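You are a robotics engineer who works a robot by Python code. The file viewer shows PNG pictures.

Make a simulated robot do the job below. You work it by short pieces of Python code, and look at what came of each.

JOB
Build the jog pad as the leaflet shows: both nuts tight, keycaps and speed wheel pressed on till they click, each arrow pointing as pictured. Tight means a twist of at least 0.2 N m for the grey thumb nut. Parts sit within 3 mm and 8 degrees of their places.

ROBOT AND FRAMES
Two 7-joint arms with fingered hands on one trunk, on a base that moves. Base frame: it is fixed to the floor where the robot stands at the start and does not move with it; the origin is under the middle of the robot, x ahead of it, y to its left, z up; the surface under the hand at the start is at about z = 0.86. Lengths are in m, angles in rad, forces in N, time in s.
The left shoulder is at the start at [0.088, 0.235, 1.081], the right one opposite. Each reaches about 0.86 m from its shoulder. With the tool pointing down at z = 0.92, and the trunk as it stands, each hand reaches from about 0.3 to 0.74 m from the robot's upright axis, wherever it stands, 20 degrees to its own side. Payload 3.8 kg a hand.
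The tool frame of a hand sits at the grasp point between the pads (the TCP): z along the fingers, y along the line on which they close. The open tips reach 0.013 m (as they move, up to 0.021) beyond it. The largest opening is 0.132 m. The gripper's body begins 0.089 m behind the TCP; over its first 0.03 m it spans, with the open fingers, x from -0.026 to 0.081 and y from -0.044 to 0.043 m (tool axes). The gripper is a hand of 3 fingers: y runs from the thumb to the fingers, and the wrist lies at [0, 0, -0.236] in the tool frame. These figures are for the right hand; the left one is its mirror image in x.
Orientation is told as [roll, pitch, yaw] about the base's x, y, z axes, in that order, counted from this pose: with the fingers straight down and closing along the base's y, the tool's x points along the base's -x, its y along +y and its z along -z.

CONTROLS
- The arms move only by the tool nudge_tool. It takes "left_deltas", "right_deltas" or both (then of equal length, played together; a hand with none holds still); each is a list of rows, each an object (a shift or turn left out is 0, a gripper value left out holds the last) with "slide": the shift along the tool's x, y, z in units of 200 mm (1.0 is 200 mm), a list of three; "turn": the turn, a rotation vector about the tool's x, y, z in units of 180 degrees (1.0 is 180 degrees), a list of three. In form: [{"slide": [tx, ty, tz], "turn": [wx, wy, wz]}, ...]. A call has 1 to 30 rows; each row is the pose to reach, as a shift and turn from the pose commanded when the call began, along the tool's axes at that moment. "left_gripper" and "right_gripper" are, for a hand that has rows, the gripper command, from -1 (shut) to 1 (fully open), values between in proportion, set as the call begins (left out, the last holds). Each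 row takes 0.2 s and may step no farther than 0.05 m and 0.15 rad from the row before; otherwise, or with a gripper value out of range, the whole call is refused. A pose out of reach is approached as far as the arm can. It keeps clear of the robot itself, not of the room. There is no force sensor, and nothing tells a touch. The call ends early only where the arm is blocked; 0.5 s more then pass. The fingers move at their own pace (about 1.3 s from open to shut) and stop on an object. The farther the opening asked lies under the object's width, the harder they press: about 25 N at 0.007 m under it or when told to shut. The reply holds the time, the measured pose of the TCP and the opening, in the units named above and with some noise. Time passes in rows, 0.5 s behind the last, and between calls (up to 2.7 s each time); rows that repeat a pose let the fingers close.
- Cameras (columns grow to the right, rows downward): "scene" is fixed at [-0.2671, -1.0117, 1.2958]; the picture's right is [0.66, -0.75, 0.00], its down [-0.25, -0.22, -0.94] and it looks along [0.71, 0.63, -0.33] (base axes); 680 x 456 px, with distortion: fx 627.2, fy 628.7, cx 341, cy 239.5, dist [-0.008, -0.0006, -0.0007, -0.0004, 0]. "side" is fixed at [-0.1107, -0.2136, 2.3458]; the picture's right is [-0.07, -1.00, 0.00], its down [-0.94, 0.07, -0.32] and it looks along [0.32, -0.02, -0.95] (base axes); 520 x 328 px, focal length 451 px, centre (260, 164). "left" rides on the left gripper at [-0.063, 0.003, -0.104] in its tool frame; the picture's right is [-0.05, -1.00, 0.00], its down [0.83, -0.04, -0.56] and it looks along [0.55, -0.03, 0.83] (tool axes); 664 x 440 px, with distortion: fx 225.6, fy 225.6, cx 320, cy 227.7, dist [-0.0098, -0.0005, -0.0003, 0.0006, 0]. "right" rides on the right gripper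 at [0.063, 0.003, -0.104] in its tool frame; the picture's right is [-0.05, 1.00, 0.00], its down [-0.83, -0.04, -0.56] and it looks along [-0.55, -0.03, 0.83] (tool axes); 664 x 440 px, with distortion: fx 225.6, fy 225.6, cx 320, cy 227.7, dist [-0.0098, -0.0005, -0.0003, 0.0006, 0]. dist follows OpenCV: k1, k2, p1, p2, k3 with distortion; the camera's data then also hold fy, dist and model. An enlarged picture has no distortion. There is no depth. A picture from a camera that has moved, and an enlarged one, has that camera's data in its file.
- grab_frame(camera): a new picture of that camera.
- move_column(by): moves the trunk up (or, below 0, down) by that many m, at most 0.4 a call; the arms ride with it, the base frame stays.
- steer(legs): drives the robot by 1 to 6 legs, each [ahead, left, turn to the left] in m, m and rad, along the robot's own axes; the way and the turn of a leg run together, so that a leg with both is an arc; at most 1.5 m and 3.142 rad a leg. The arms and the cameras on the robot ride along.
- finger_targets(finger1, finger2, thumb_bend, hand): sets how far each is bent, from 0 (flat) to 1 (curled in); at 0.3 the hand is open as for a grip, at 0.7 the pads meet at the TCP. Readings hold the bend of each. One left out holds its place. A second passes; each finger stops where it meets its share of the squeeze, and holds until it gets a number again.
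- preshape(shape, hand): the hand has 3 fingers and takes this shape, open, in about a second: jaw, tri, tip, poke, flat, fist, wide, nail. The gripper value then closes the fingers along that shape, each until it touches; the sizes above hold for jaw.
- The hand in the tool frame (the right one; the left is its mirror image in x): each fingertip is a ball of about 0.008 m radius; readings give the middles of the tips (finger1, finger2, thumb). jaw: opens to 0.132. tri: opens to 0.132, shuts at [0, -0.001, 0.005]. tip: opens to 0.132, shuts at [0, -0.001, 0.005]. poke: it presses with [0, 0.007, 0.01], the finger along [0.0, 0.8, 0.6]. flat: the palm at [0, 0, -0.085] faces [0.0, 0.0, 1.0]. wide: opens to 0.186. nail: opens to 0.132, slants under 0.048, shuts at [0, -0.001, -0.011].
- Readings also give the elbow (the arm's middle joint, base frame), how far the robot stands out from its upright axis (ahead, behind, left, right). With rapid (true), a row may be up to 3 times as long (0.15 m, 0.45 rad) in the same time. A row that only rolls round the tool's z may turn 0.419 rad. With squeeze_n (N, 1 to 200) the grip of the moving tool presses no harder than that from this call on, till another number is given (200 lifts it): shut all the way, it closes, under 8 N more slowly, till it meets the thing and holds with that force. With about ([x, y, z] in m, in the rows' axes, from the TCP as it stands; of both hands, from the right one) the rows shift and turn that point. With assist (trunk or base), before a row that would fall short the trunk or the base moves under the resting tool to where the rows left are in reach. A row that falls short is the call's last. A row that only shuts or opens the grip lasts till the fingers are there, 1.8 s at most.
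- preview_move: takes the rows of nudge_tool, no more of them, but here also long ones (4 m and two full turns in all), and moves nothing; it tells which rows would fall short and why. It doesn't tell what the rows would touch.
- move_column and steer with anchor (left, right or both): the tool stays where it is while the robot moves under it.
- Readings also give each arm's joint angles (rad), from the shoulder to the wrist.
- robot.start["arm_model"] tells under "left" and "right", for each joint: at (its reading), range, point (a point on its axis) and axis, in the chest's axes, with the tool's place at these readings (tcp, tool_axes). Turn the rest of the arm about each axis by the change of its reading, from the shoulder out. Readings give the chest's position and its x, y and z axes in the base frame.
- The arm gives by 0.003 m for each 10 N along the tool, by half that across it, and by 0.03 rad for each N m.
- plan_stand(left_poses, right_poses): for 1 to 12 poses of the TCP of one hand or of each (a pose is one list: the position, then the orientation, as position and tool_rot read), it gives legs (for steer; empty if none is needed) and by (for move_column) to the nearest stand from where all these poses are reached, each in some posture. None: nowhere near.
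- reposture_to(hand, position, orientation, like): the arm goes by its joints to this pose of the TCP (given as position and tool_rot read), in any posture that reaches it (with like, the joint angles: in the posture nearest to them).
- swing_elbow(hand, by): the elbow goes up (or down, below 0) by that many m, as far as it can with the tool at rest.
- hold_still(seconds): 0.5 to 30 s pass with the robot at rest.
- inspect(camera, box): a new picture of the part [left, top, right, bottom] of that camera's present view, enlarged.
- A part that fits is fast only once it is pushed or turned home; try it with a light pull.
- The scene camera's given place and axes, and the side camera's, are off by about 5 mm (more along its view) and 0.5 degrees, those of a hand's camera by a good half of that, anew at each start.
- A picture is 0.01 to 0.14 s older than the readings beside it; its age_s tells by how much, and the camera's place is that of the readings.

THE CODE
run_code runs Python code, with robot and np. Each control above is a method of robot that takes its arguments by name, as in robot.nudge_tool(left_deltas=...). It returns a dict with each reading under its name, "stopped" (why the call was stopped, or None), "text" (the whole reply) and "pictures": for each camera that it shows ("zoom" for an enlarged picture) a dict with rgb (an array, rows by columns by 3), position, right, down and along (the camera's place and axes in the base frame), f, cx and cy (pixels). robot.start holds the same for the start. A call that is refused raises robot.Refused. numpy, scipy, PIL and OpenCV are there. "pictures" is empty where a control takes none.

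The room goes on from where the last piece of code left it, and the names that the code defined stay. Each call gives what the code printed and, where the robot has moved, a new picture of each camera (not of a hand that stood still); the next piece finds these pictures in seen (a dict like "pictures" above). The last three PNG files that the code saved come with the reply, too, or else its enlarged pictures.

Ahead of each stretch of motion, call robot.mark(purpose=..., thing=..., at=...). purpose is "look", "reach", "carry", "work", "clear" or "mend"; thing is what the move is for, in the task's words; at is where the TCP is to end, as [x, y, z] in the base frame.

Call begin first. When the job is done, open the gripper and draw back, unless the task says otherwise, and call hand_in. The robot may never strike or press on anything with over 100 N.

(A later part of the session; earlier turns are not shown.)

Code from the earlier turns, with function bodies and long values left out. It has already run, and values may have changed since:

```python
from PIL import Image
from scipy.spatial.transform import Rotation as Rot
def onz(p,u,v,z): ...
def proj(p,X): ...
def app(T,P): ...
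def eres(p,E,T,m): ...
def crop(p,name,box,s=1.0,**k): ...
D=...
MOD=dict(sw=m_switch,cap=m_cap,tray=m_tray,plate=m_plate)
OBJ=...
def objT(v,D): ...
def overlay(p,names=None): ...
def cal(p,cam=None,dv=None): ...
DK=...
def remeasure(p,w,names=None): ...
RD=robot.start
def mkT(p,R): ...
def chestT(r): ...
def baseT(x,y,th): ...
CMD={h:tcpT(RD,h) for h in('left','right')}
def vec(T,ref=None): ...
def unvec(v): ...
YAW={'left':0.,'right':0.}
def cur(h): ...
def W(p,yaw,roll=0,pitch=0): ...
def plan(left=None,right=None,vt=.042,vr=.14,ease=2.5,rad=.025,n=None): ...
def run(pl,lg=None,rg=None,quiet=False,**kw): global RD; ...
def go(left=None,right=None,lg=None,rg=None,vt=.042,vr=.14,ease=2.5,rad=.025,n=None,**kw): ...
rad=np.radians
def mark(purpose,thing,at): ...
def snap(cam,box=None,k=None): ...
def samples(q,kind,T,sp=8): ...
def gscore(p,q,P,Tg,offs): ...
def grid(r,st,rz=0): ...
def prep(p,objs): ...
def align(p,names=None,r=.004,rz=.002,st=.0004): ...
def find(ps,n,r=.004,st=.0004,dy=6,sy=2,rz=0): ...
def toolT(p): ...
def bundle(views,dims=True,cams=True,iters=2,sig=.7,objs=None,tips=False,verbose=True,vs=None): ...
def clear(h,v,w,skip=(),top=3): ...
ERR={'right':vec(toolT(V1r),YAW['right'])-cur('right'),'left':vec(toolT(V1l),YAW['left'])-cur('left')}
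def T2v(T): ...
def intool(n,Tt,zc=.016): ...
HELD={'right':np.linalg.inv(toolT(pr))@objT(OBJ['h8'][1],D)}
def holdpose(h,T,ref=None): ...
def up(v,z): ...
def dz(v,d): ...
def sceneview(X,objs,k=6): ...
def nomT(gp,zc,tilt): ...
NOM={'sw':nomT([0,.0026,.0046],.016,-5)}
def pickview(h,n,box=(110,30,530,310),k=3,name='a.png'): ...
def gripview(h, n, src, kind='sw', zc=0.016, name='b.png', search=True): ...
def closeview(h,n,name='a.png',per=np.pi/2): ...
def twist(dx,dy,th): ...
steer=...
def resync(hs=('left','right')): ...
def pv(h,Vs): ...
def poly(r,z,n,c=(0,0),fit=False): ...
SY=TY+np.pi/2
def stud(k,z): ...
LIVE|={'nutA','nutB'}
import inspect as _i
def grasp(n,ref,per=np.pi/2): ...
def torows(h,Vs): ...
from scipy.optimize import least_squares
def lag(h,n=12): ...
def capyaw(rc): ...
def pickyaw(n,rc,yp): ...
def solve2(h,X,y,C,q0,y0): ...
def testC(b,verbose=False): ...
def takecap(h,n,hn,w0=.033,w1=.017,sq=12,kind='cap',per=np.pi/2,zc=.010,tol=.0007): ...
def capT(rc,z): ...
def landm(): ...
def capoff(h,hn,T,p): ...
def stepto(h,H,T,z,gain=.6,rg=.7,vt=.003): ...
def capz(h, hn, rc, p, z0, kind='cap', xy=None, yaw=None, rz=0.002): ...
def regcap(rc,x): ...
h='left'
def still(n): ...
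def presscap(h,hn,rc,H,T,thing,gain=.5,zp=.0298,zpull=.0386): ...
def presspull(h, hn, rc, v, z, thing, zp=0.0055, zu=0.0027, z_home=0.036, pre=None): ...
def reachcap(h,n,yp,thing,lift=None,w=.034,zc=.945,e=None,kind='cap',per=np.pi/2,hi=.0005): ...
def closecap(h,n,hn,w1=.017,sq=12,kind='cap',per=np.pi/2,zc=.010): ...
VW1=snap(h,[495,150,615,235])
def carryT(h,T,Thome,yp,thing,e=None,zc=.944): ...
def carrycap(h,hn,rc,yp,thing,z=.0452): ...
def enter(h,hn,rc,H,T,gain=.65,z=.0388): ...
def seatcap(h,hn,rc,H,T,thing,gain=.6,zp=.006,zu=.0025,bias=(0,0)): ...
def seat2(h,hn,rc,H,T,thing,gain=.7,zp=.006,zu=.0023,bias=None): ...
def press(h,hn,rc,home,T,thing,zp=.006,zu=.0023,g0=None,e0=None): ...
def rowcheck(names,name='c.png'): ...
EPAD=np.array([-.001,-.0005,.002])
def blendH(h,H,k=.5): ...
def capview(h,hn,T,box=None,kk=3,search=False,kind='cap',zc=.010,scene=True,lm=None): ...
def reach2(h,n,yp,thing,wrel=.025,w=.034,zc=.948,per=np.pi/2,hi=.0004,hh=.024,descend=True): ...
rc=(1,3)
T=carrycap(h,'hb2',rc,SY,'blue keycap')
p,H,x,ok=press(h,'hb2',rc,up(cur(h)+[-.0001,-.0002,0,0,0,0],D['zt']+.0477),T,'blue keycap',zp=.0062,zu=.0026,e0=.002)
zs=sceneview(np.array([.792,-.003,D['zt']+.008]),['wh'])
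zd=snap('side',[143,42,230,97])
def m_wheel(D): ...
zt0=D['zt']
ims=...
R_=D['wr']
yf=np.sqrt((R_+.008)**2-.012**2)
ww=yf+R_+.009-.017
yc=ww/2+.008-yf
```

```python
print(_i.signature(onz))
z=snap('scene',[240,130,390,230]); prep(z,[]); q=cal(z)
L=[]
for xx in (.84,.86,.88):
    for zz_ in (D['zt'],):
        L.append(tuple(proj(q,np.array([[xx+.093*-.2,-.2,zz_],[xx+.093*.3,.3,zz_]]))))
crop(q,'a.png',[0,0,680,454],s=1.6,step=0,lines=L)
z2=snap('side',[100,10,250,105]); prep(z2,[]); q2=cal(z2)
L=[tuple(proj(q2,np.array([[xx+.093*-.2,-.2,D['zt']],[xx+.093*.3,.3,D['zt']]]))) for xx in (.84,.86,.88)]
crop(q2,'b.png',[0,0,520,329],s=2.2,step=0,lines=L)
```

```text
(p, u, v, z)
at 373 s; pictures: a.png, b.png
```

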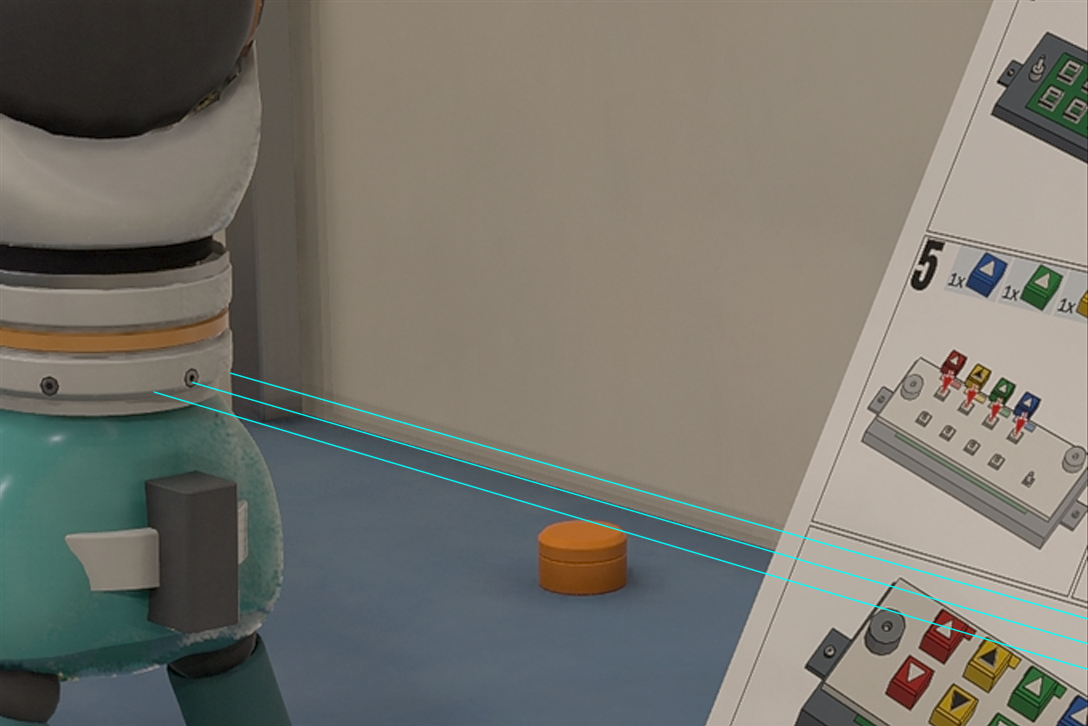

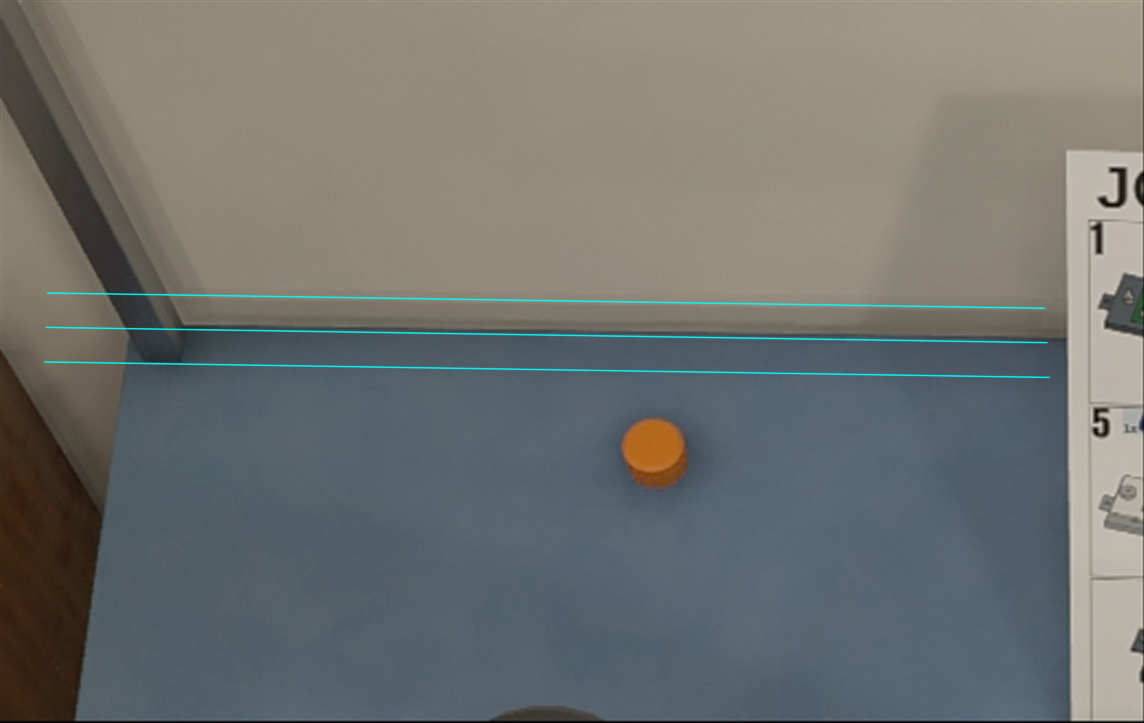

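```python
BD=[-.004,-.045,-.72]; BB=RD['robot x, y, heading']; CBn=np.linalg.inv(baseT(*BB))@chestT(RD); C=baseT(*BD)@CBn
q=np.array(RD['left_joint angles']); y0=YAW[h]+BD[2]-BB[2]
for X in ([.74,0,.95],[.7877,-.0045,.92],[.7877,-.0045,.877],stud('S',.08),stud('S',.045)):
    q,e=solve2(h,np.array(X),SY,C,q,y0); y0=SY; print(np.round(q,2),round(e,4))
M=baseT(*BB)@np.linalg.inv(baseT(*BD)); pk=vec(M@unvec(W([.735,-.002,.95],SY,roll=.021)),SY); print(pk)
c0=cur(h); c1=c0+np.r_[CMD[h][:3,1]*[1,1,0]*(.0012+app(HELD[h],[0,0,.01])[1]),0,0,0]
wp=[up(c1,.936),np.r_[c1[:2]*.9+pk[:2]*.1,.95,c0[3:5],c0[5]],pk]
V=plan(left=wp,ease=3.2,rad=.02)[h]; V=np.r_[[dz(c1,.0005),dz(c1,.004)],V]; V[2,:2]=c1[:2]
print(len(V),[clear(h,v,.025,top=1)[0] for v in V[:8]]); pv(h,V)
rel=np.linalg.inv(baseT(*BB))@baseT(*BD); leg=twist(rel[0,3],rel[1,3],BD[2]-BB[2]); print(leg)
```

```text
[ 2.06  1.64 -1.51  1.24 -1.33  1.65  0.68] 0.0
[ 2.    1.49 -1.53  0.93 -1.32  1.6   0.51] 0.0
[ 1.91  1.49 -1.54  0.97 -1.29  1.5   0.52] 0.0001
[ 2.31  0.82 -1.43  1.81 -1.24  1.51  2.11] 0.0
[ 2.26  0.8  -1.47  1.84 -1.3   1.45  2.13] 0.0001
[0.7184 0.1932 0.95   0.021  0.     1.6407]
20 [(-2.9, 'k03/T'), (-1.2, 'k03/T'), (2.2, 'k03/T'), (15.1, 'k03/T'), (23.4, 'k02/T'), (27.3, 'k01/F'), (27.3, 'k00/F'), (35.7, 'k00/F')]
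every row is in reach
[0.045733700809644305, -0.06155353621150315, -0.16199999999999992]
at 373 s; pictures: scene, side
```

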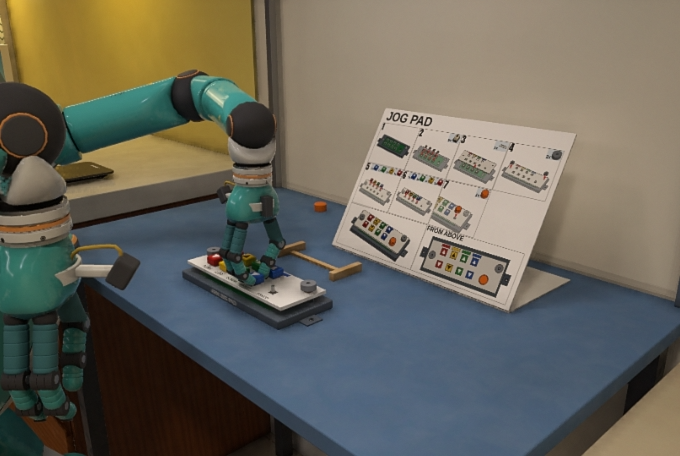

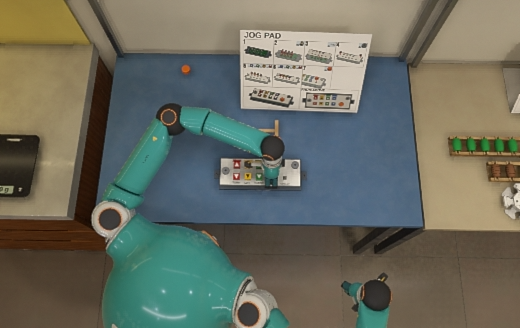

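```python
mark('reach','speed wheel',[.7877,-.0045,.877])
r=run({h:V},lg=.025)
if not r['stopped']:
    r=steer([leg]); resync()
    OBJ['wh'][1][3]=0.
    p=pickview(h,'wh',box=(330,60,560,260))
    o=rowcheck(['k00','k01','k02','k03','k10','k11','k12','k13'])
```

```text
left t 378.0 pos [0.7198 0.1946 0.9502] rot [0.025 0.    1.642] err mm [1.4 1.4 0.2] mrad [-0.  4.  1.] w 0.024 bend [0.63, 0.63, 0.63] 
   tips [[-12.1, 19.8, 5.6], [12.1, 20.2, 5.4], [-0.1, -20.6, 3.6]] q [2.07, 1.64, -1.52, 1.23, -1.31, 1.67, 0.68]
left t 379.5 pos [ 0.7358 -0.0026  0.9506] rot [ 0.023 -0.002  1.475] err mm [0.8 3.2 0.6] mrad [2. 2. 1.] w 0.024 bend [0.63, 0.63, 0.63] 
   tips [[-12.1, 19.8, 5.6], [12.1, 20.2, 5.4], [-0.1, -20.6, 3.6]] q [2.07, 1.64, -1.52, 1.24, -1.31, 1.67, 0.69]
right t 379.5 pos [-0.1605 -0.5518  0.9807] rot [-0.003  0.001  2.152] err mm [1.3 1.3 0.8] mrad [ 1. -0.  3.] w 0.0278 bend [0.61, 0.61, 0.62] 
   tips [[12.3, 21.7, 6.0], [-11.8, 21.8, 5.1], [0.3, -24.3, 3.9]] q [-0.8, 1.29, 1.7, 2.22, -1.19, 1.91, -0.98]
[-0.0042, -0.0451, -0.725] [0.0282, -0.074, 1.0658] None
left actual [ 0.7355 -0.0042  0.9514  0.0229 -0.0026  1.4769] err [-0.3 -1.6  0.8 -0.1 -0.6  1.9] dv [ 0.3  0.3 -0.1 -0.5  0.5  0.2]
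  fit wh (118, 140, np.float64(0.42)) align (array([ 0.0006, -0.0006, -0.0008]), np.float64(1.6907092601482434))
k00 [36.18  0.4  -0.09] 113
k01 [36.08  0.25 -0.09] 119
k02 [36.32 -0.    0.  ] 120
k03 [36.24  0.03 -0.04] 141
k10 [36.18  0.2  -0.07] 121
k11 [36.07  0.11 -0.05] 125
k12 [36.36 -0.   -0.  ] 131
k13 [36.22  0.06 -0.06] 147
at 380 s; pictures: scene, right, left, side, a.png, c.png
```

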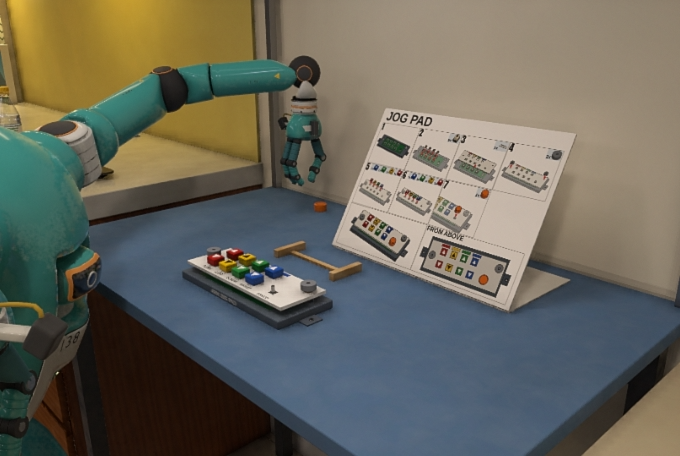

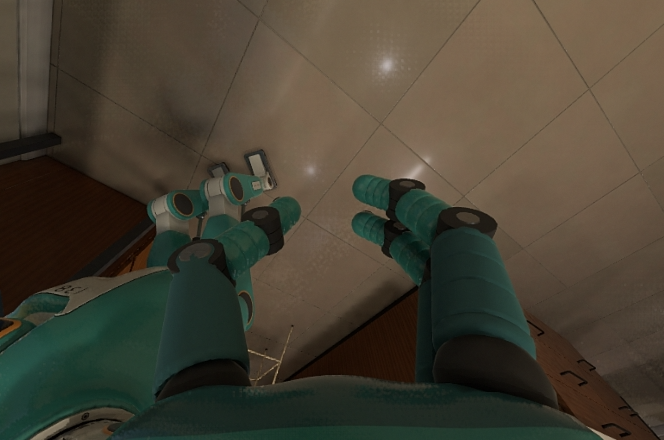

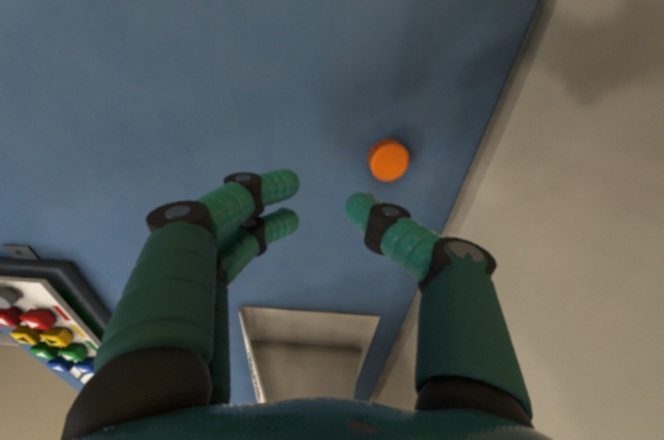

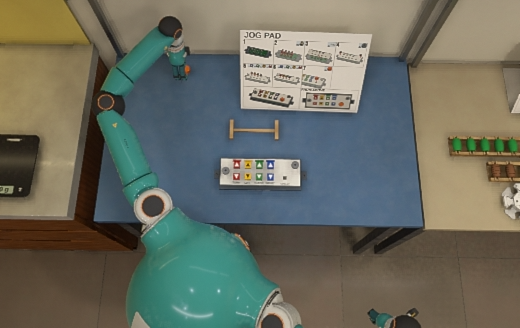

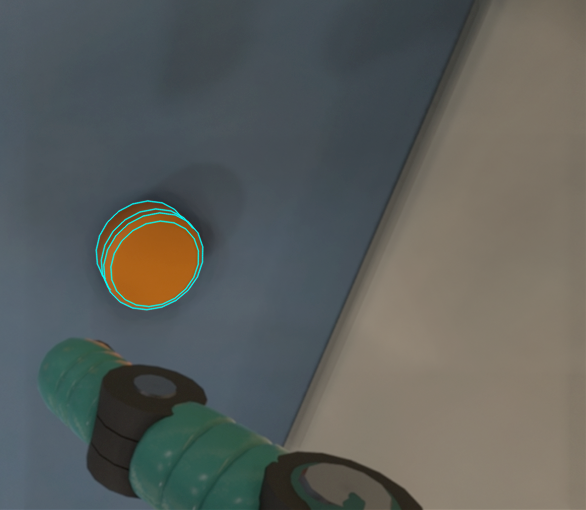

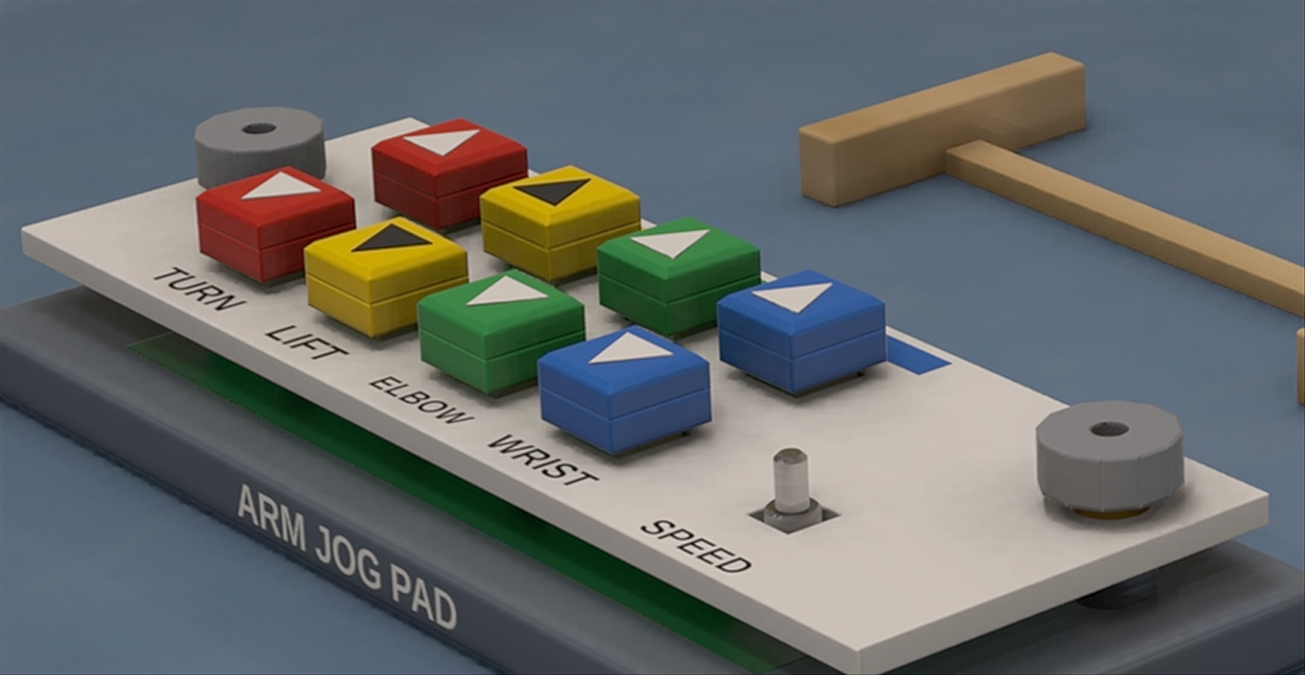

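```python
n='wh'; OBJ[n][1][3]=SY; g=grasp(n,SY); e=np.r_[-.0002,-.0008,.0014,0,0,0]; tg=g-e
V=plan(left=[dz(tg,.045),dz(tg,.012)],ease=3,rad=.03)[h]; V=np.r_[V[:-1],[dz(tg,.009),dz(tg,.004),dz(tg,.001),tg]]; print(np.round(V,3))
print([clear(h,v,.037,top=2) for v in V[2:]])
t=robot.preview_move(left_deltas=torows(h,V))['text']; print(t)
if 'every row' in t:
    mark('reach','speed wheel',g); run({h:V},lg=.037)
    zz,g,d=closeview(h,n)
```

```text
[[ 0.744 -0.003  0.946  0.023 -0.002  1.476]
 [ 0.762 -0.003  0.936  0.022 -0.001  1.477]
 [ 0.786 -0.004  0.915  0.021 -0.     1.479]
 [ 0.789 -0.004  0.896  0.021  0.     1.479]
 [ 0.789 -0.004  0.885  0.021  0.     1.479]
 [ 0.789 -0.004  0.88   0.021  0.     1.479]
 [ 0.789 -0.004  0.877  0.021  0.     1.479]
 [ 0.789 -0.004  0.876  0.021  0.     1.479]]
[[(24.8, 'wh/T'), (39.7, 'table')], [(10.8, 'wh/T'), (20.3, 'table')], [(4.8, 'wh/F'), (9.1, 'table')], [(4.1, 'table'), (4.4, 'wh/F')], [(1.1, 'table'), (4.4, 'wh/F')], [(0.1, 'table'), (4.4, 'wh/F')]]
every row is in reach
left fingertips at the last pose, as now bent (base frame): [[0.771, 0.009, 0.871], [0.769, -0.014, 0.871], [0.811, -0.006, 0.871]]
left t 381.4 pos [ 0.789  -0.0046  0.8761] rot [ 0.023 -0.002  1.475] err mm [-0.4 -0.8  0.5] mrad [ 2.  2. -4.] w 0.0359 bend [0.59, 0.59, 0.59] 
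   tips [[-12.5, 26.3, 4.3], [11.5, 25.7, 5.2], [0.5, -26.6, 4.1]] q [1.9, 1.46, -1.53, 0.92, -1.29, 1.53, 0.5]
left actual [ 0.7893 -0.0054  0.8768  0.0219 -0.0029  1.4762] err [-0.2 -1.6  1.2  1.  -2.9 -2.5] dv [ 1.2  0.  -0.5 -0.1  1.   0.5]
left to grasp, tool axes mm/mrad [-0.8  0.1 -0.2  1.   2.9 -2.5]
at 381 s; pictures: scene, left, side, a.png
```

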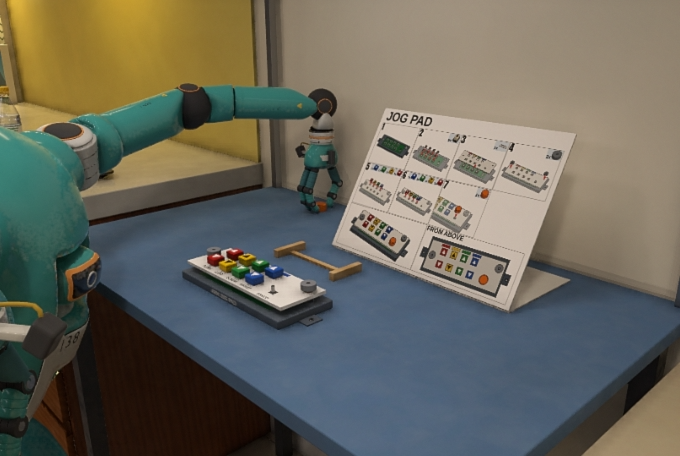

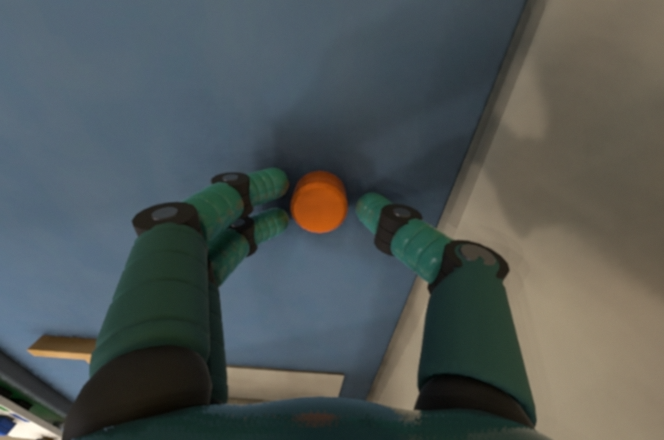

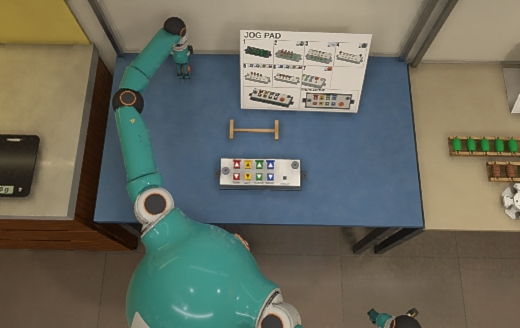

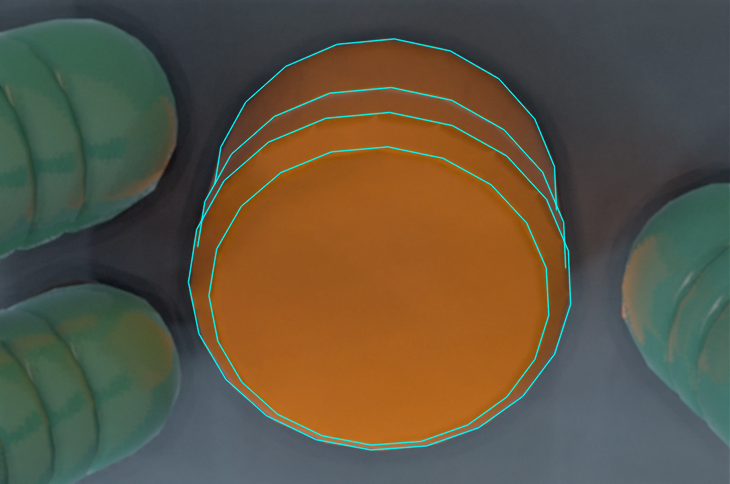

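```python
go(left=[cur(h)],lg=.0205,n=1,squeeze_n=15); LIVE.discard(n)
zz=gripview(h,'hw',NOM['wheel'],kind='wheel',zc=.0112,name='c.png')
src=NOM['wheel']; c=app(HELD[h],[0,0,.0112]); up_=HELD[h][:3,2]*.4+src[:3,2]*.6; up_/=np.linalg.norm(up_)
R=Rot.from_rotvec(np.cross(src[:3,2],up_)).as_matrix()@src[:3,:3]; HELD[h]=mkT(c-R@[0,0,.0112]+[0,0,.0004],R); print(HELD[h].round(4))
def wheelT(z,yaw=SY): return objT([*stud('S',0)[:2],z,yaw],D)
T=wheelT(.0505); tg=holdpose(h,T,SY)-np.r_[EPAD,0,0,0]; c0=cur(h); print(tg)
wp=[c0+[-.002,0,.025,0,0,0],np.r_[.72,-.01,.945,c0[3:]],np.r_[.56,-.08,.952,tg[3:]],np.r_[tg[:2],.952,tg[3:]],dz(tg,.011)]
V=plan(left=wp,ease=3.5,rad=.025)[h]; V=np.r_[V[:-1],[dz(tg,.009),dz(tg,.005),dz(tg,.002),tg]]
print(len(V),min(clear(h,v,.025,top=1)[0] for v in V[2:])); t=robot.preview_move(left_deltas=torows(h,V[:30]))['text']; print(t[:60])
if 'every row' in t and np.abs(c[:2]-[0,.0015]).max()<.002:
    mark('carry','speed wheel',holdpose(h,wheelT(.035),SY)); run({h:V})
    p,H=capview(h,'hw',T,search=True,kind='wheel',zc=.0112)
```

```text
left t 382.7 pos [ 0.789  -0.0045  0.8763] rot [ 0.023 -0.002  1.475] err mm [-0.4 -0.7  0.7] mrad [ 2.  2. -4.] w 0.023 bend [0.63, 0.64, 0.63] 
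   tips [[-12.3, 18.5, 5.2], [11.7, 18.0, 3.9], [-0.1, -18.9, 4.6]] q [1.9, 1.47, -1.53, 0.92, -1.29, 1.53, 0.5]
left hw [np.float64(0.59)] grip point mm [-0.82  2.06  3.75], yaw/tilt-y/tilt-x deg [ 4.7  1.4 -2.6]
[[-1.      0.     -0.0099 -0.0007]
 [-0.0003  0.9995  0.0305  0.0017]
 [ 0.0099  0.0305 -0.9995  0.0153]
 [ 0.      0.      0.      1.    ]]
[ 0.3341 -0.3318  0.9251  0.0305 -0.0099  1.4787]
21 (16.5, 'plate/T')
every row is in reach
left fingertips at the last pose, as n
left t 387.3 pos [ 0.3334 -0.333   0.9254] rot [ 0.032 -0.012  1.477] err mm [-0.7 -1.2  0.3] mrad [ 2.  1. -2.] w 0.0225 bend [0.63, 0.64, 0.63] 
   tips [[-12.3, 18.5, 5.2], [12.1, 19.2, 4.4], [-0.1, -18.9, 4.6]] q [2.29, 0.82, -1.46, 1.8, -1.23, 1.48, 2.09]
left actual [ 0.3338 -0.3346  0.926   0.0309 -0.0103  1.479 ] err [-0.3 -2.8  0.8  0.5 -0.4  0.3] dv [-0.2  1.3  1.1 -1.1 -1.  -0. ]
  [np.float64(0.56)] grip point mm [-0.31  1.74  4.5 ], yaw/tilt-y/tilt-x deg [ 4.1  0.3 -3. ]
  with scene [np.float64(0.56), np.float64(0.58)] grip point mm [-0.89  1.77  3.54], yaw/tilt-y/tilt-x deg [ 4.3 -1.2 -2.9]
hw bottom off mm [ 1.26 -1.93] height 49.95 rot deg [ 1.66 -1.33  4.36]
at 387 s; pictures: scene, left, side, c.png, b.png, a.png
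```

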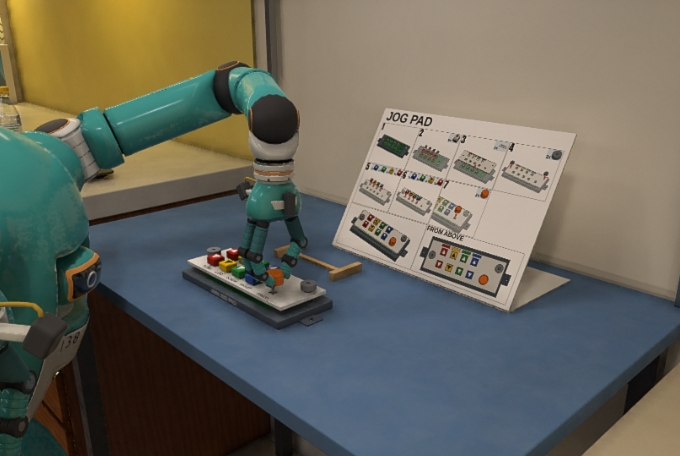

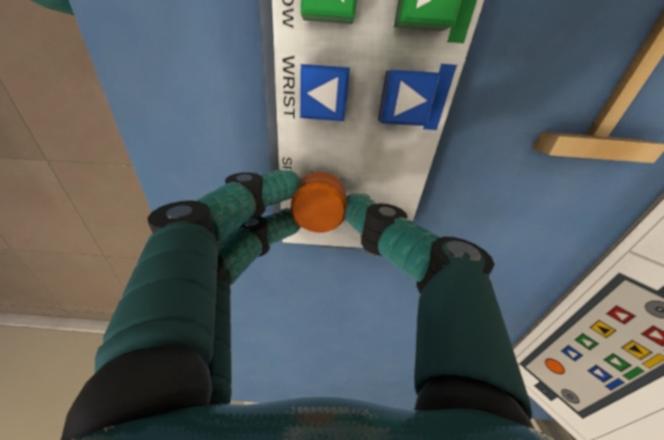

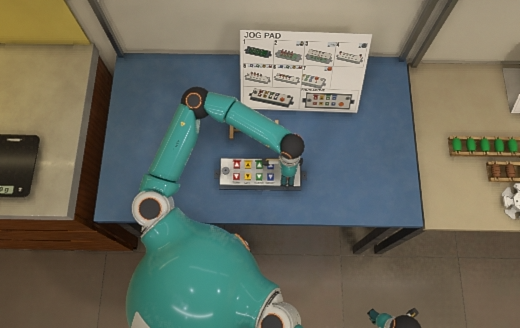

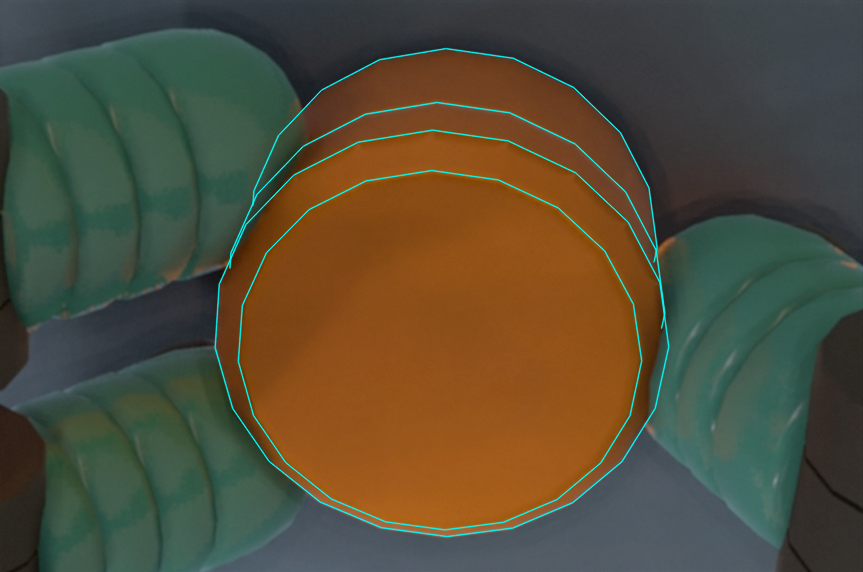

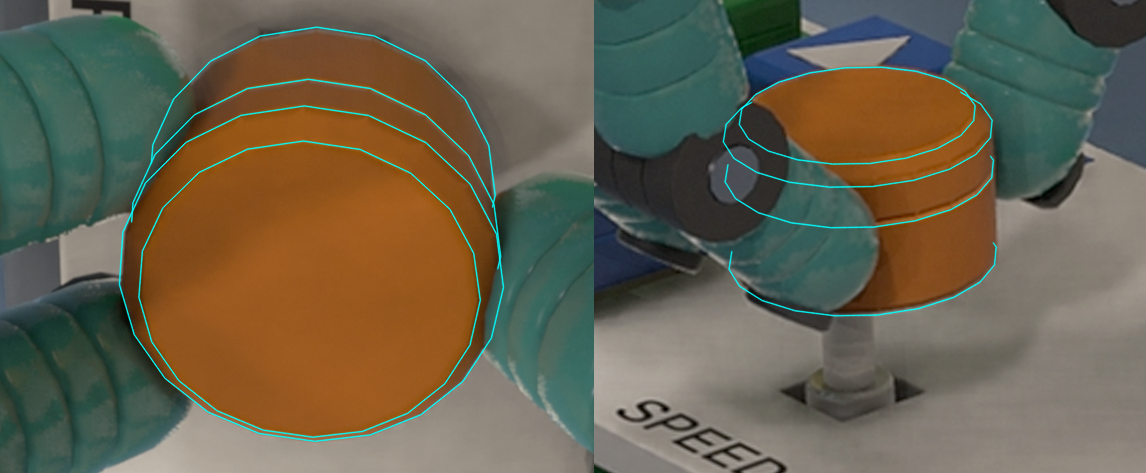

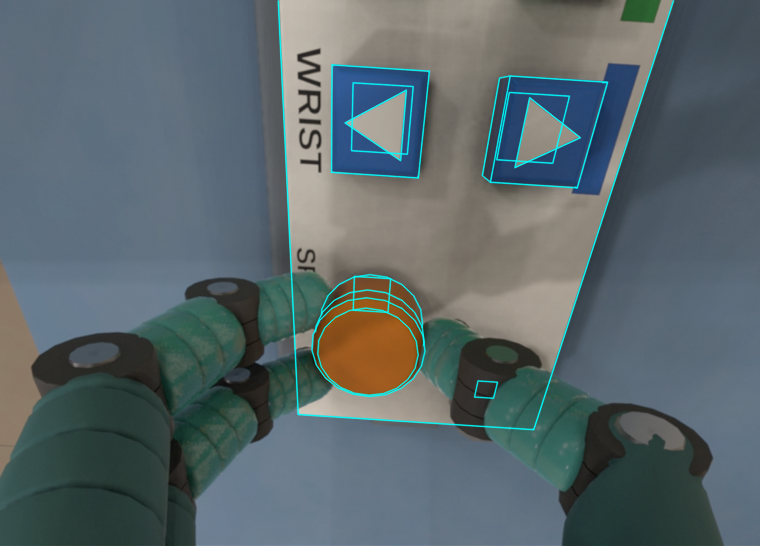

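```python
zs=p['zs']; q=cal(zs); rt=np.array(q['right']); L=[]
for r_,z0,z1 in((.003,.035,.0455),(.005,.031,.035)):
    for s_ in(-1,1): L.append(tuple(proj(q,np.array([stud('S',z0)+s_*r_*rt,stud('S',z1)+s_*r_*rt]))))
u=proj(q,stud('S',.04)); crop(q,'c.png',[int(u[0])-70,int(u[1])-50,int(u[0])+70,int(u[1])+50],s=6,step=0,lines=L)
im=zs['rgb'].astype(float); 
for z in(.038,.040):
    u=proj(q,stud('S',z)); row=im[int(round(u[1]))-1:int(round(u[1]))+2].mean((0,2)); g_=np.abs(np.gradient(row)); i0=int(u[0])
    l=i0-20+g_[i0-20:i0-6].argmax(); r__=i0+6+g_[i0+6:i0+20].argmax(); print(z,u,l,r__,(l+r__)/2-u[0])
```

```text
0.038 [329.9319 278.5448] 319 338 -1.4319355214492475
0.04 [329.6282 271.5288] 319 341 0.3718400640527193
at 387 s; pictures: c.png
```

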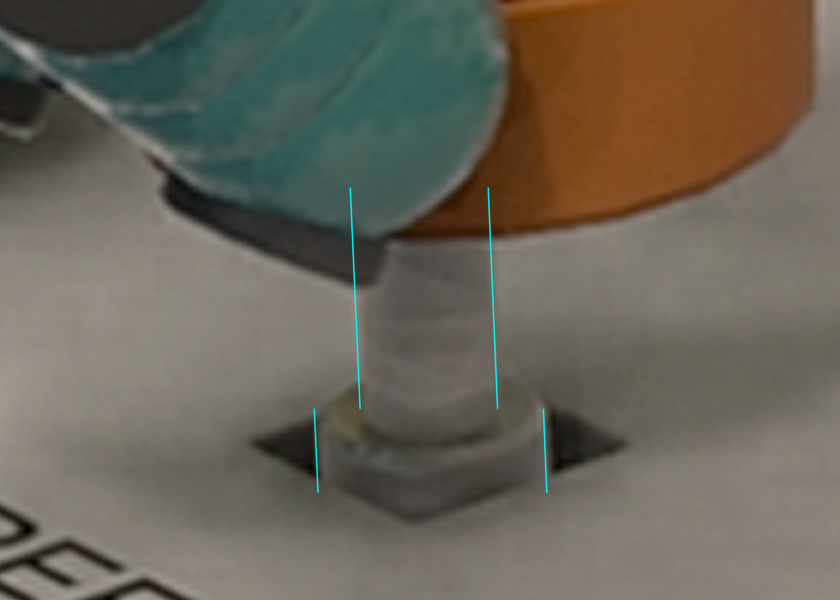

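```python
def wT(z):
    Hh=objT(OBJ['hw'][1],D); return wheelT(z,np.arctan2(Hh[1,0],Hh[0,0]))
T=wT(.0475); go(left=[stepto(h,H,T,.0476,gain=.7,rg=.6)],vt=.003,vr=.015,ease=1.5)
p,H=capview(h,'hw',T,kind='wheel',zc=.0112)
```

```text
left t 388.2 pos [ 0.3342 -0.3313  0.9232] rot [0.036 0.012 1.477] err mm [ 0.8 -1.1  0.4] mrad [-3. -6. -2.] w 0.0223 bend [0.64, 0.64, 0.63] 
   tips [[-12.3, 18.5, 5.2], [11.6, 18.5, 4.7], [-0.1, -20.1, 3.6]] q [2.28, 0.84, -1.45, 1.82, -1.25, 1.46, 2.09]
left actual [ 0.3336 -0.3332  0.9237  0.037   0.0101  1.4775] err [ 0.2 -3.   0.9 -5.   1.  -1.4] dv [ 1.2  0.4  0.8 -0.9 -0.4  0.7]
  [np.float64(0.51)] grip point mm [-0.31  1.09  4.54], yaw/tilt-y/tilt-x deg [ 4.2  0.7 -1.6]
  with scene [np.float64(0.48), np.float64(2.49)] grip point mm [-0.29  1.09  4.59], yaw/tilt-y/tilt-x deg [ 4.2  0.9 -1.6]
hw bottom off mm [ 1.27 -1.81] height 46.63 rot deg [-1.38  0.65 -0.29]
at 388 s; pictures: scene, side, b.png, a.png
```

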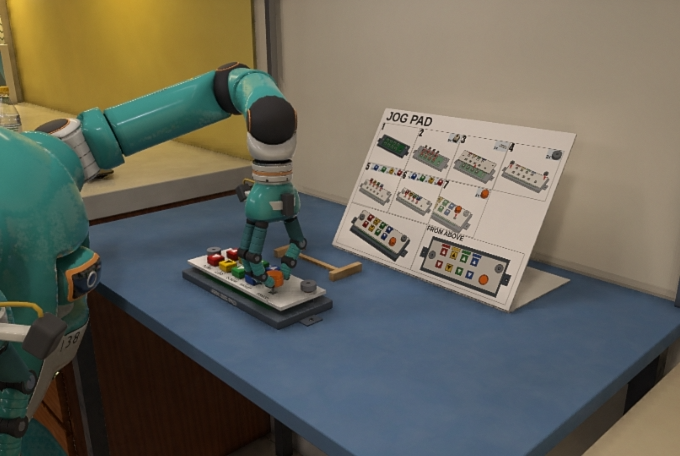

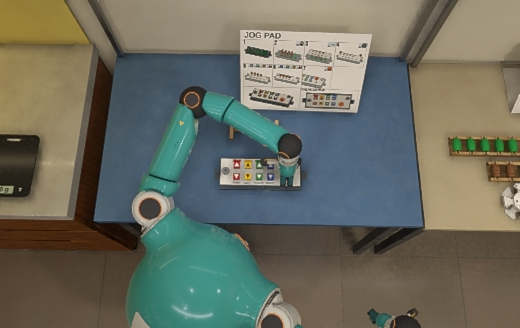

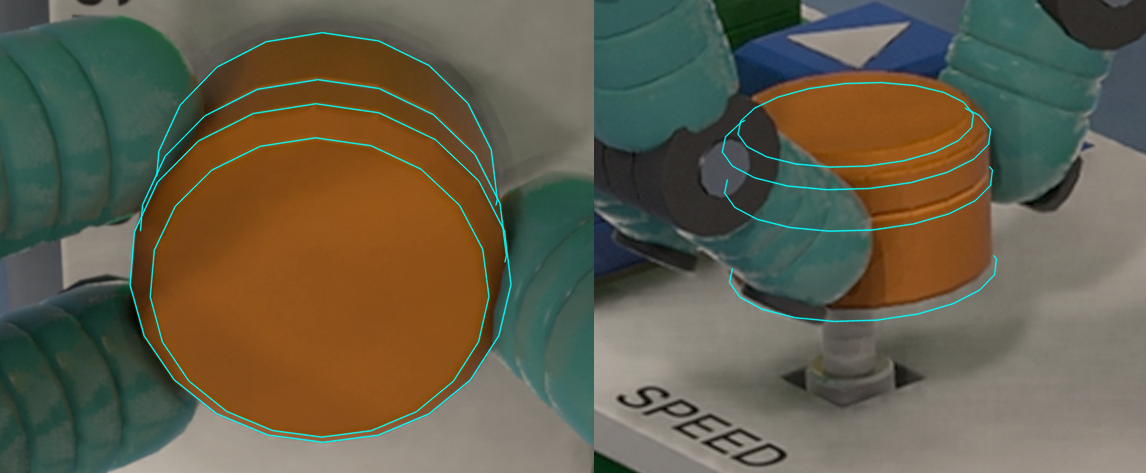

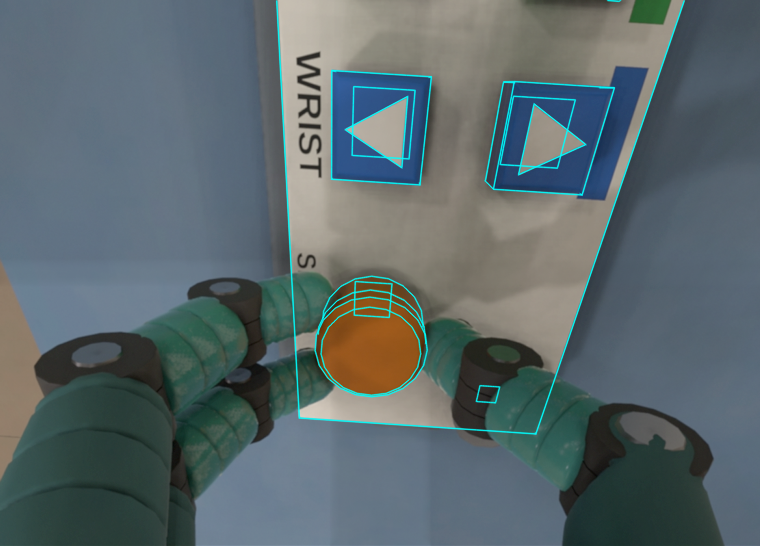

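```python
def joint(h,hn,p,zc,dims=False):
    zz,zs=p['zz'],p['zs']; k=OBJ[hn][0]; T0=objT(OBJ[hn][1],D); c=app(T0,[0,0,zc]); los=c-cal(zz)['position']; los/=np.linalg.norm(los)
    ds=np.arange(-.0025,.00251,.0002); best=(-1,); qs=cal(zs); qz=cal(zz); ps,pz=samples(qs,k,T0,5),samples(qz,k,T0,8)
    lat=grid(.0003,.0003,0); o=(ds[:,None,None]*los+lat[None]).reshape(-1,3)
    for a in np.arange(-2,2.1,1):
        for b in np.arange(-2,2.1,1):
            R=Rot.from_rotvec(rad([a,b,0])).as_matrix(); M=mkT(c-R@c,R)
            s1=gscore(zs,qs,app(M,ps[0]),ps[1]@R.T,o); s2=gscore(zz,qz,app(M,pz[0]),pz[1]@R.T,o); s=s1+s2*.5
            if s.max()>best[0]: T=M@T0; T[:3,3]+=o[s.argmax()]; best=(s.max(),T,a,b,o[s.argmax()])
    OBJ[hn][1]=T2v(best[1]); zt0=D['zt']; zs['sig']=.6
    for w,sg in((3,1),(3,.7),(2.5,.6)):
        remeasure(zs,w,[hn]); remeasure(zz,w+3,[hn]); dv=zz['dv'].copy()
        bundle([zz,zs],dims=dims,cams=False,sig=sg,objs=[hn],verbose=False,vs=dict(t=1e-5,r=1e-5)) if False else None
        E,B=MOD[k](D); v0=OBJ[hn][1].copy(); keys=DK[k] if dims else []; d0=np.array([D[q_] for q_ in keys])
        def f(x):
            DD=dict(D); DD.update(zip(keys,d0+x[6:])); E=MOD[k](DD)[0]; T=objT(v0+x[:6],D)
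            return np.r_[np.concatenate([eres(cal(v),E,T,v['ms'][hn])*np.clip(v['ms'][hn]['g']/12,.1,1)**.5/v['sig'] for v in(zz,zs)]),x[3]/.01,x[6:]/.0002]
        x=least_squares(f,np.zeros(6+len(keys)),loss='cauchy',f_scale=sg,x_scale=[1e-4]*3+[.005]*3+[1e-4]*len(keys)).x
        OBJ[hn][1]=v0+x[:6]; D.update(zip(keys,d0+x[6:]))
    Tt=toolT(p); HELD[h]=np.linalg.inv(Tt)@objT(OBJ[hn][1],D); print('  joint',best[2:4],intool(hn,Tt,zc))
    ims=[crop(cal(zz),None,[60,10,600,440],s=1.1,step=0,lines=overlay(cal(zz),[hn])),crop(cal(zs),None,[250,130,430,310],s=2.7,step=0,lines=overlay(cal(zs),[hn]))]
    hh=min(i.shape[0] for i in ims); Image.fromarray(np.hstack([i[:hh] for i in ims])).save('b.png')
joint(h,'hw',p,.0112,dims=True); print({k:round(D[k]*1e3,2) for k in DK['wheel']}); T=wT(.0475); H=capoff(h,'hw',T,p)
```

```text
joint (np.float64(-1.0), np.float64(0.0)) grip point mm [-0.92  1.09  3.54], yaw/tilt-y/tilt-x deg [ 4.3  1.4 -1.4]
{'wr': np.float64(14.9), 'wz': np.float64(15.75), 'wz2': np.float64(18.09), 'wr2': np.float64(12.86), 'ws': np.float64(10.7)}
hw bottom off mm [ 1.32 -1.28] height 47.68 rot deg [-1.94  0.87 -0.01]
at 388 s; pictures: b.png
```

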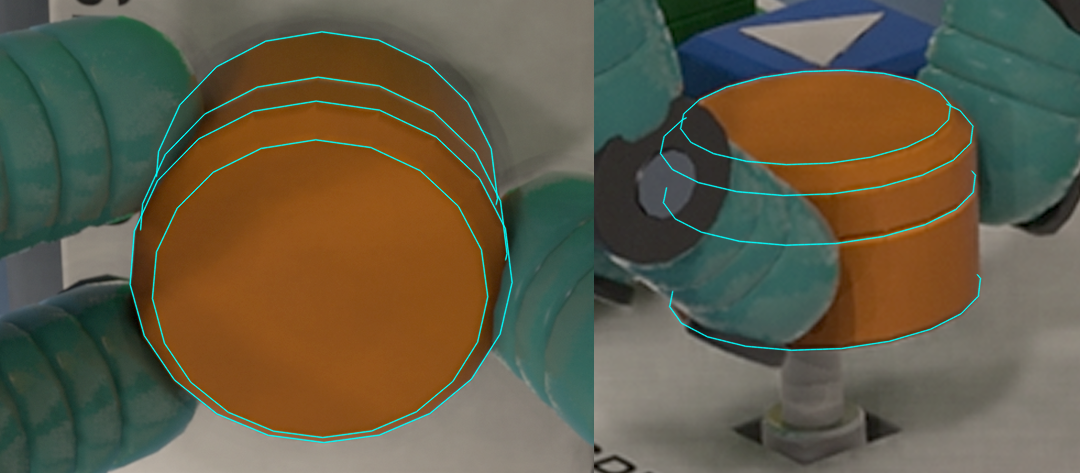

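```python
print(h,cur(h),ERR[h]*1e3,EPAD*1e3)
print(H,T)
print(stud('S',0),{k:D[k] for k in DK['wheel']})
```

```text
left [ 0.3334 -0.3302  0.9228  0.042   0.0091  1.4789] [ 0.2138 -2.9552  0.9441 -5.0161  0.9948 -1.4079] [-1.  -0.5  2. ]
[[ 0.0182 -0.9997  0.0151  0.3323]
 [ 0.9993  0.0187  0.0338 -0.3326]
 [-0.0341  0.0145  0.9993  0.909 ]
 [ 0.      0.      0.      1.    ]] [[ 0.0183 -0.9998  0.      0.331 ]
 [ 0.9998  0.0183  0.     -0.3313]
 [ 0.      0.      1.      0.9089]
 [ 0.      0.      0.      1.    ]]
[ 0.331  -0.3313  0.8614] {'wr': np.float64(0.014897709451552577), 'wz': np.float64(0.015745955980609162), 'wz2': np.float64(0.018092441889546704), 'wr2': np.float64(0.012859593471239225), 'ws': np.float64(0.010703789996004536)}
at 388 s; pictures: none, as the robot has not moved
```

View b.png

```text
The path b.png is not an absolute path, it should start with `/`. Maybe you meant /b.png?
```

```python
v=stepto(h,H,T,.0468,gain=.85,rg=.4)
mark('carry','speed wheel',v)
go(left=[v])
p,H=capview(h,'hw',T,kind='wheel',zc=.0112); joint(h,'hw',p,.0112); T=wT(.0468); H=capoff(h,'hw',T,p); print(ERR[h]*1e3)
```

```text
left t 388.8 pos [ 0.3332 -0.3304  0.9217] rot [0.039 0.    1.476] err mm [ 1.  -1.1 -0.2] mrad [-5.  2. -3.] w 0.022 bend [0.64, 0.64, 0.63] 
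   tips [[-12.3, 18.5, 5.2], [11.6, 18.5, 4.7], [-0.1, -20.1, 3.6]] q [2.28, 0.83, -1.45, 1.82, -1.24, 1.46, 2.09]
left actual [ 0.3325 -0.3316  0.9221  0.0365  0.0006  1.4758] err [ 0.3 -2.3  0.2 -0.7  5.5 -3.3] dv [ 0.4  2.  -0.  -2.6 -0.   1.5]
  [np.float64(0.43)] grip point mm [-0.89  1.11  3.62], yaw/tilt-y/tilt-x deg [ 4.3  1.4 -1.4]
  with scene [np.float64(0.44), np.float64(0.32)] grip point mm [-0.98  1.1   3.44], yaw/tilt-y/tilt-x deg [ 4.4  1.2 -1.5]
hw bottom off mm [0.2 0.5] height 46.11 rot deg [-1.15  0.73  0.01]
  joint (np.float64(0.0), np.float64(1.0)) grip point mm [-0.98  1.11  3.45], yaw/tilt-y/tilt-x deg [ 4.4  1.3 -1.4]
hw bottom off mm [0.19 0.48] height 46.11 rot deg [-1.23  0.79 -0.01]
[ 0.2778 -2.3221  0.1546 -0.7171  5.5137 -3.266 ]
at 389 s; pictures: scene, side, a.png, b.png
```

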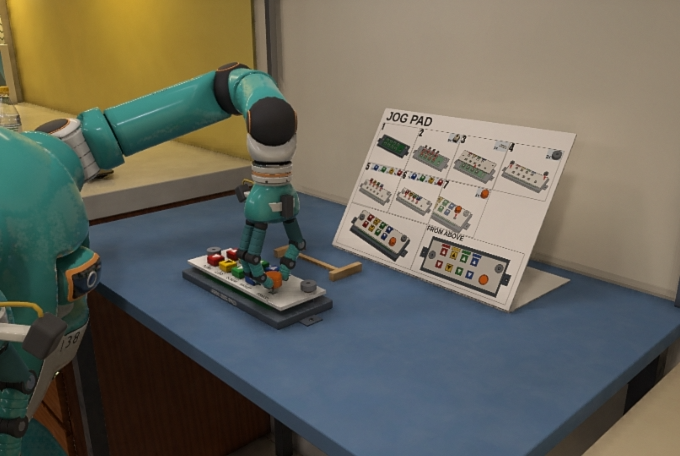

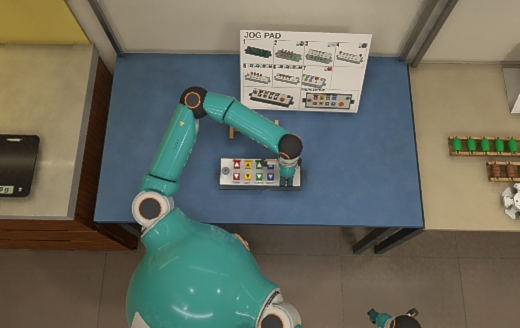

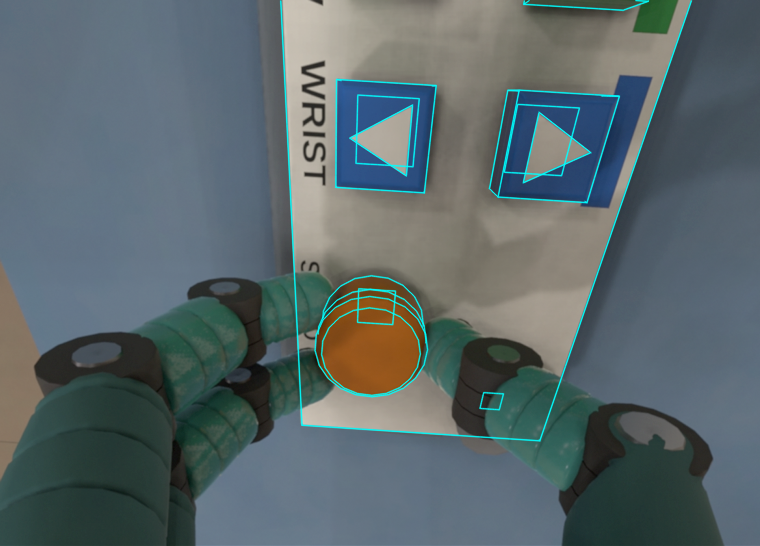

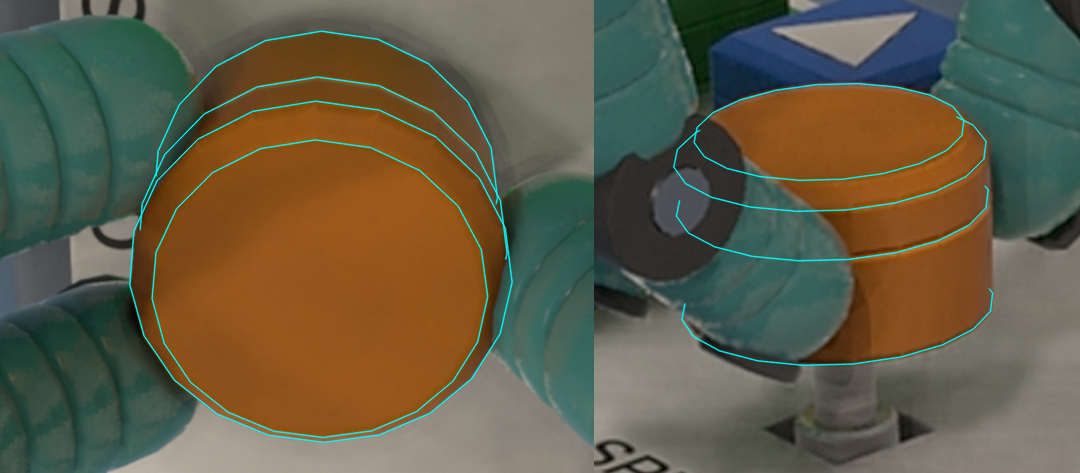

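```python
home=stepto(h,H,T,.035,gain=.75,rg=.5); atw=lambda z:dz(home,z-.035)
mark('carry','speed wheel',home)
run({h:np.array([atw(z) for z in (.0457,.0446,.0434,.042)])})
p,H=capview(h,'hw',T,kind='wheel',zc=.0112); joint(h,'hw',p,.0112); T=wT(.042); H=capoff(h,'hw',T,p); print(ERR[h]*1e3)
```

```text
left t 389.9 pos [ 0.3325 -0.3298  0.917 ] rot [ 0.035 -0.017  1.476] err mm [ 0.5  0.  -0.8] mrad [ 1.  4. -3.] w 0.022 bend [0.64, 0.64, 0.63] 
   tips [[-12.3, 18.5, 5.2], [11.6, 18.5, 4.7], [-0.1, -20.1, 3.6]] q [2.28, 0.82, -1.46, 1.81, -1.24, 1.47, 2.09]
left actual [ 0.332  -0.3321  0.9186  0.0337 -0.0164  1.4767] err [ 0.1 -2.3  0.8  2.3 -0.1 -2.5] dv [ 1.6 -0.2  2.  -1.   0.1  1.6]
  [np.float64(0.45)] grip point mm [-0.91  1.11  3.57], yaw/tilt-y/tilt-x deg [ 4.3  1.4 -1.4]
  with scene [np.float64(0.45), np.float64(0.26)] grip point mm [-0.95  1.11  3.52], yaw/tilt-y/tilt-x deg [ 4.4  1.2 -1.5]
hw bottom off mm [-0.16  0.21] height 42.58 rot deg [-0.21  0.46  0.09]
  joint (np.float64(0.0), np.float64(0.0)) grip point mm [-0.95  1.11  3.51], yaw/tilt-y/tilt-x deg [ 4.4  1.3 -1.5]
hw bottom off mm [-0.17  0.2 ] height 42.59 rot deg [-0.28  0.5  -0.  ]
[ 0.0965 -2.2977  0.7939  2.3314 -0.0871 -2.5299]
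at 390 s; pictures: scene, left, side, a.png, b.png
```

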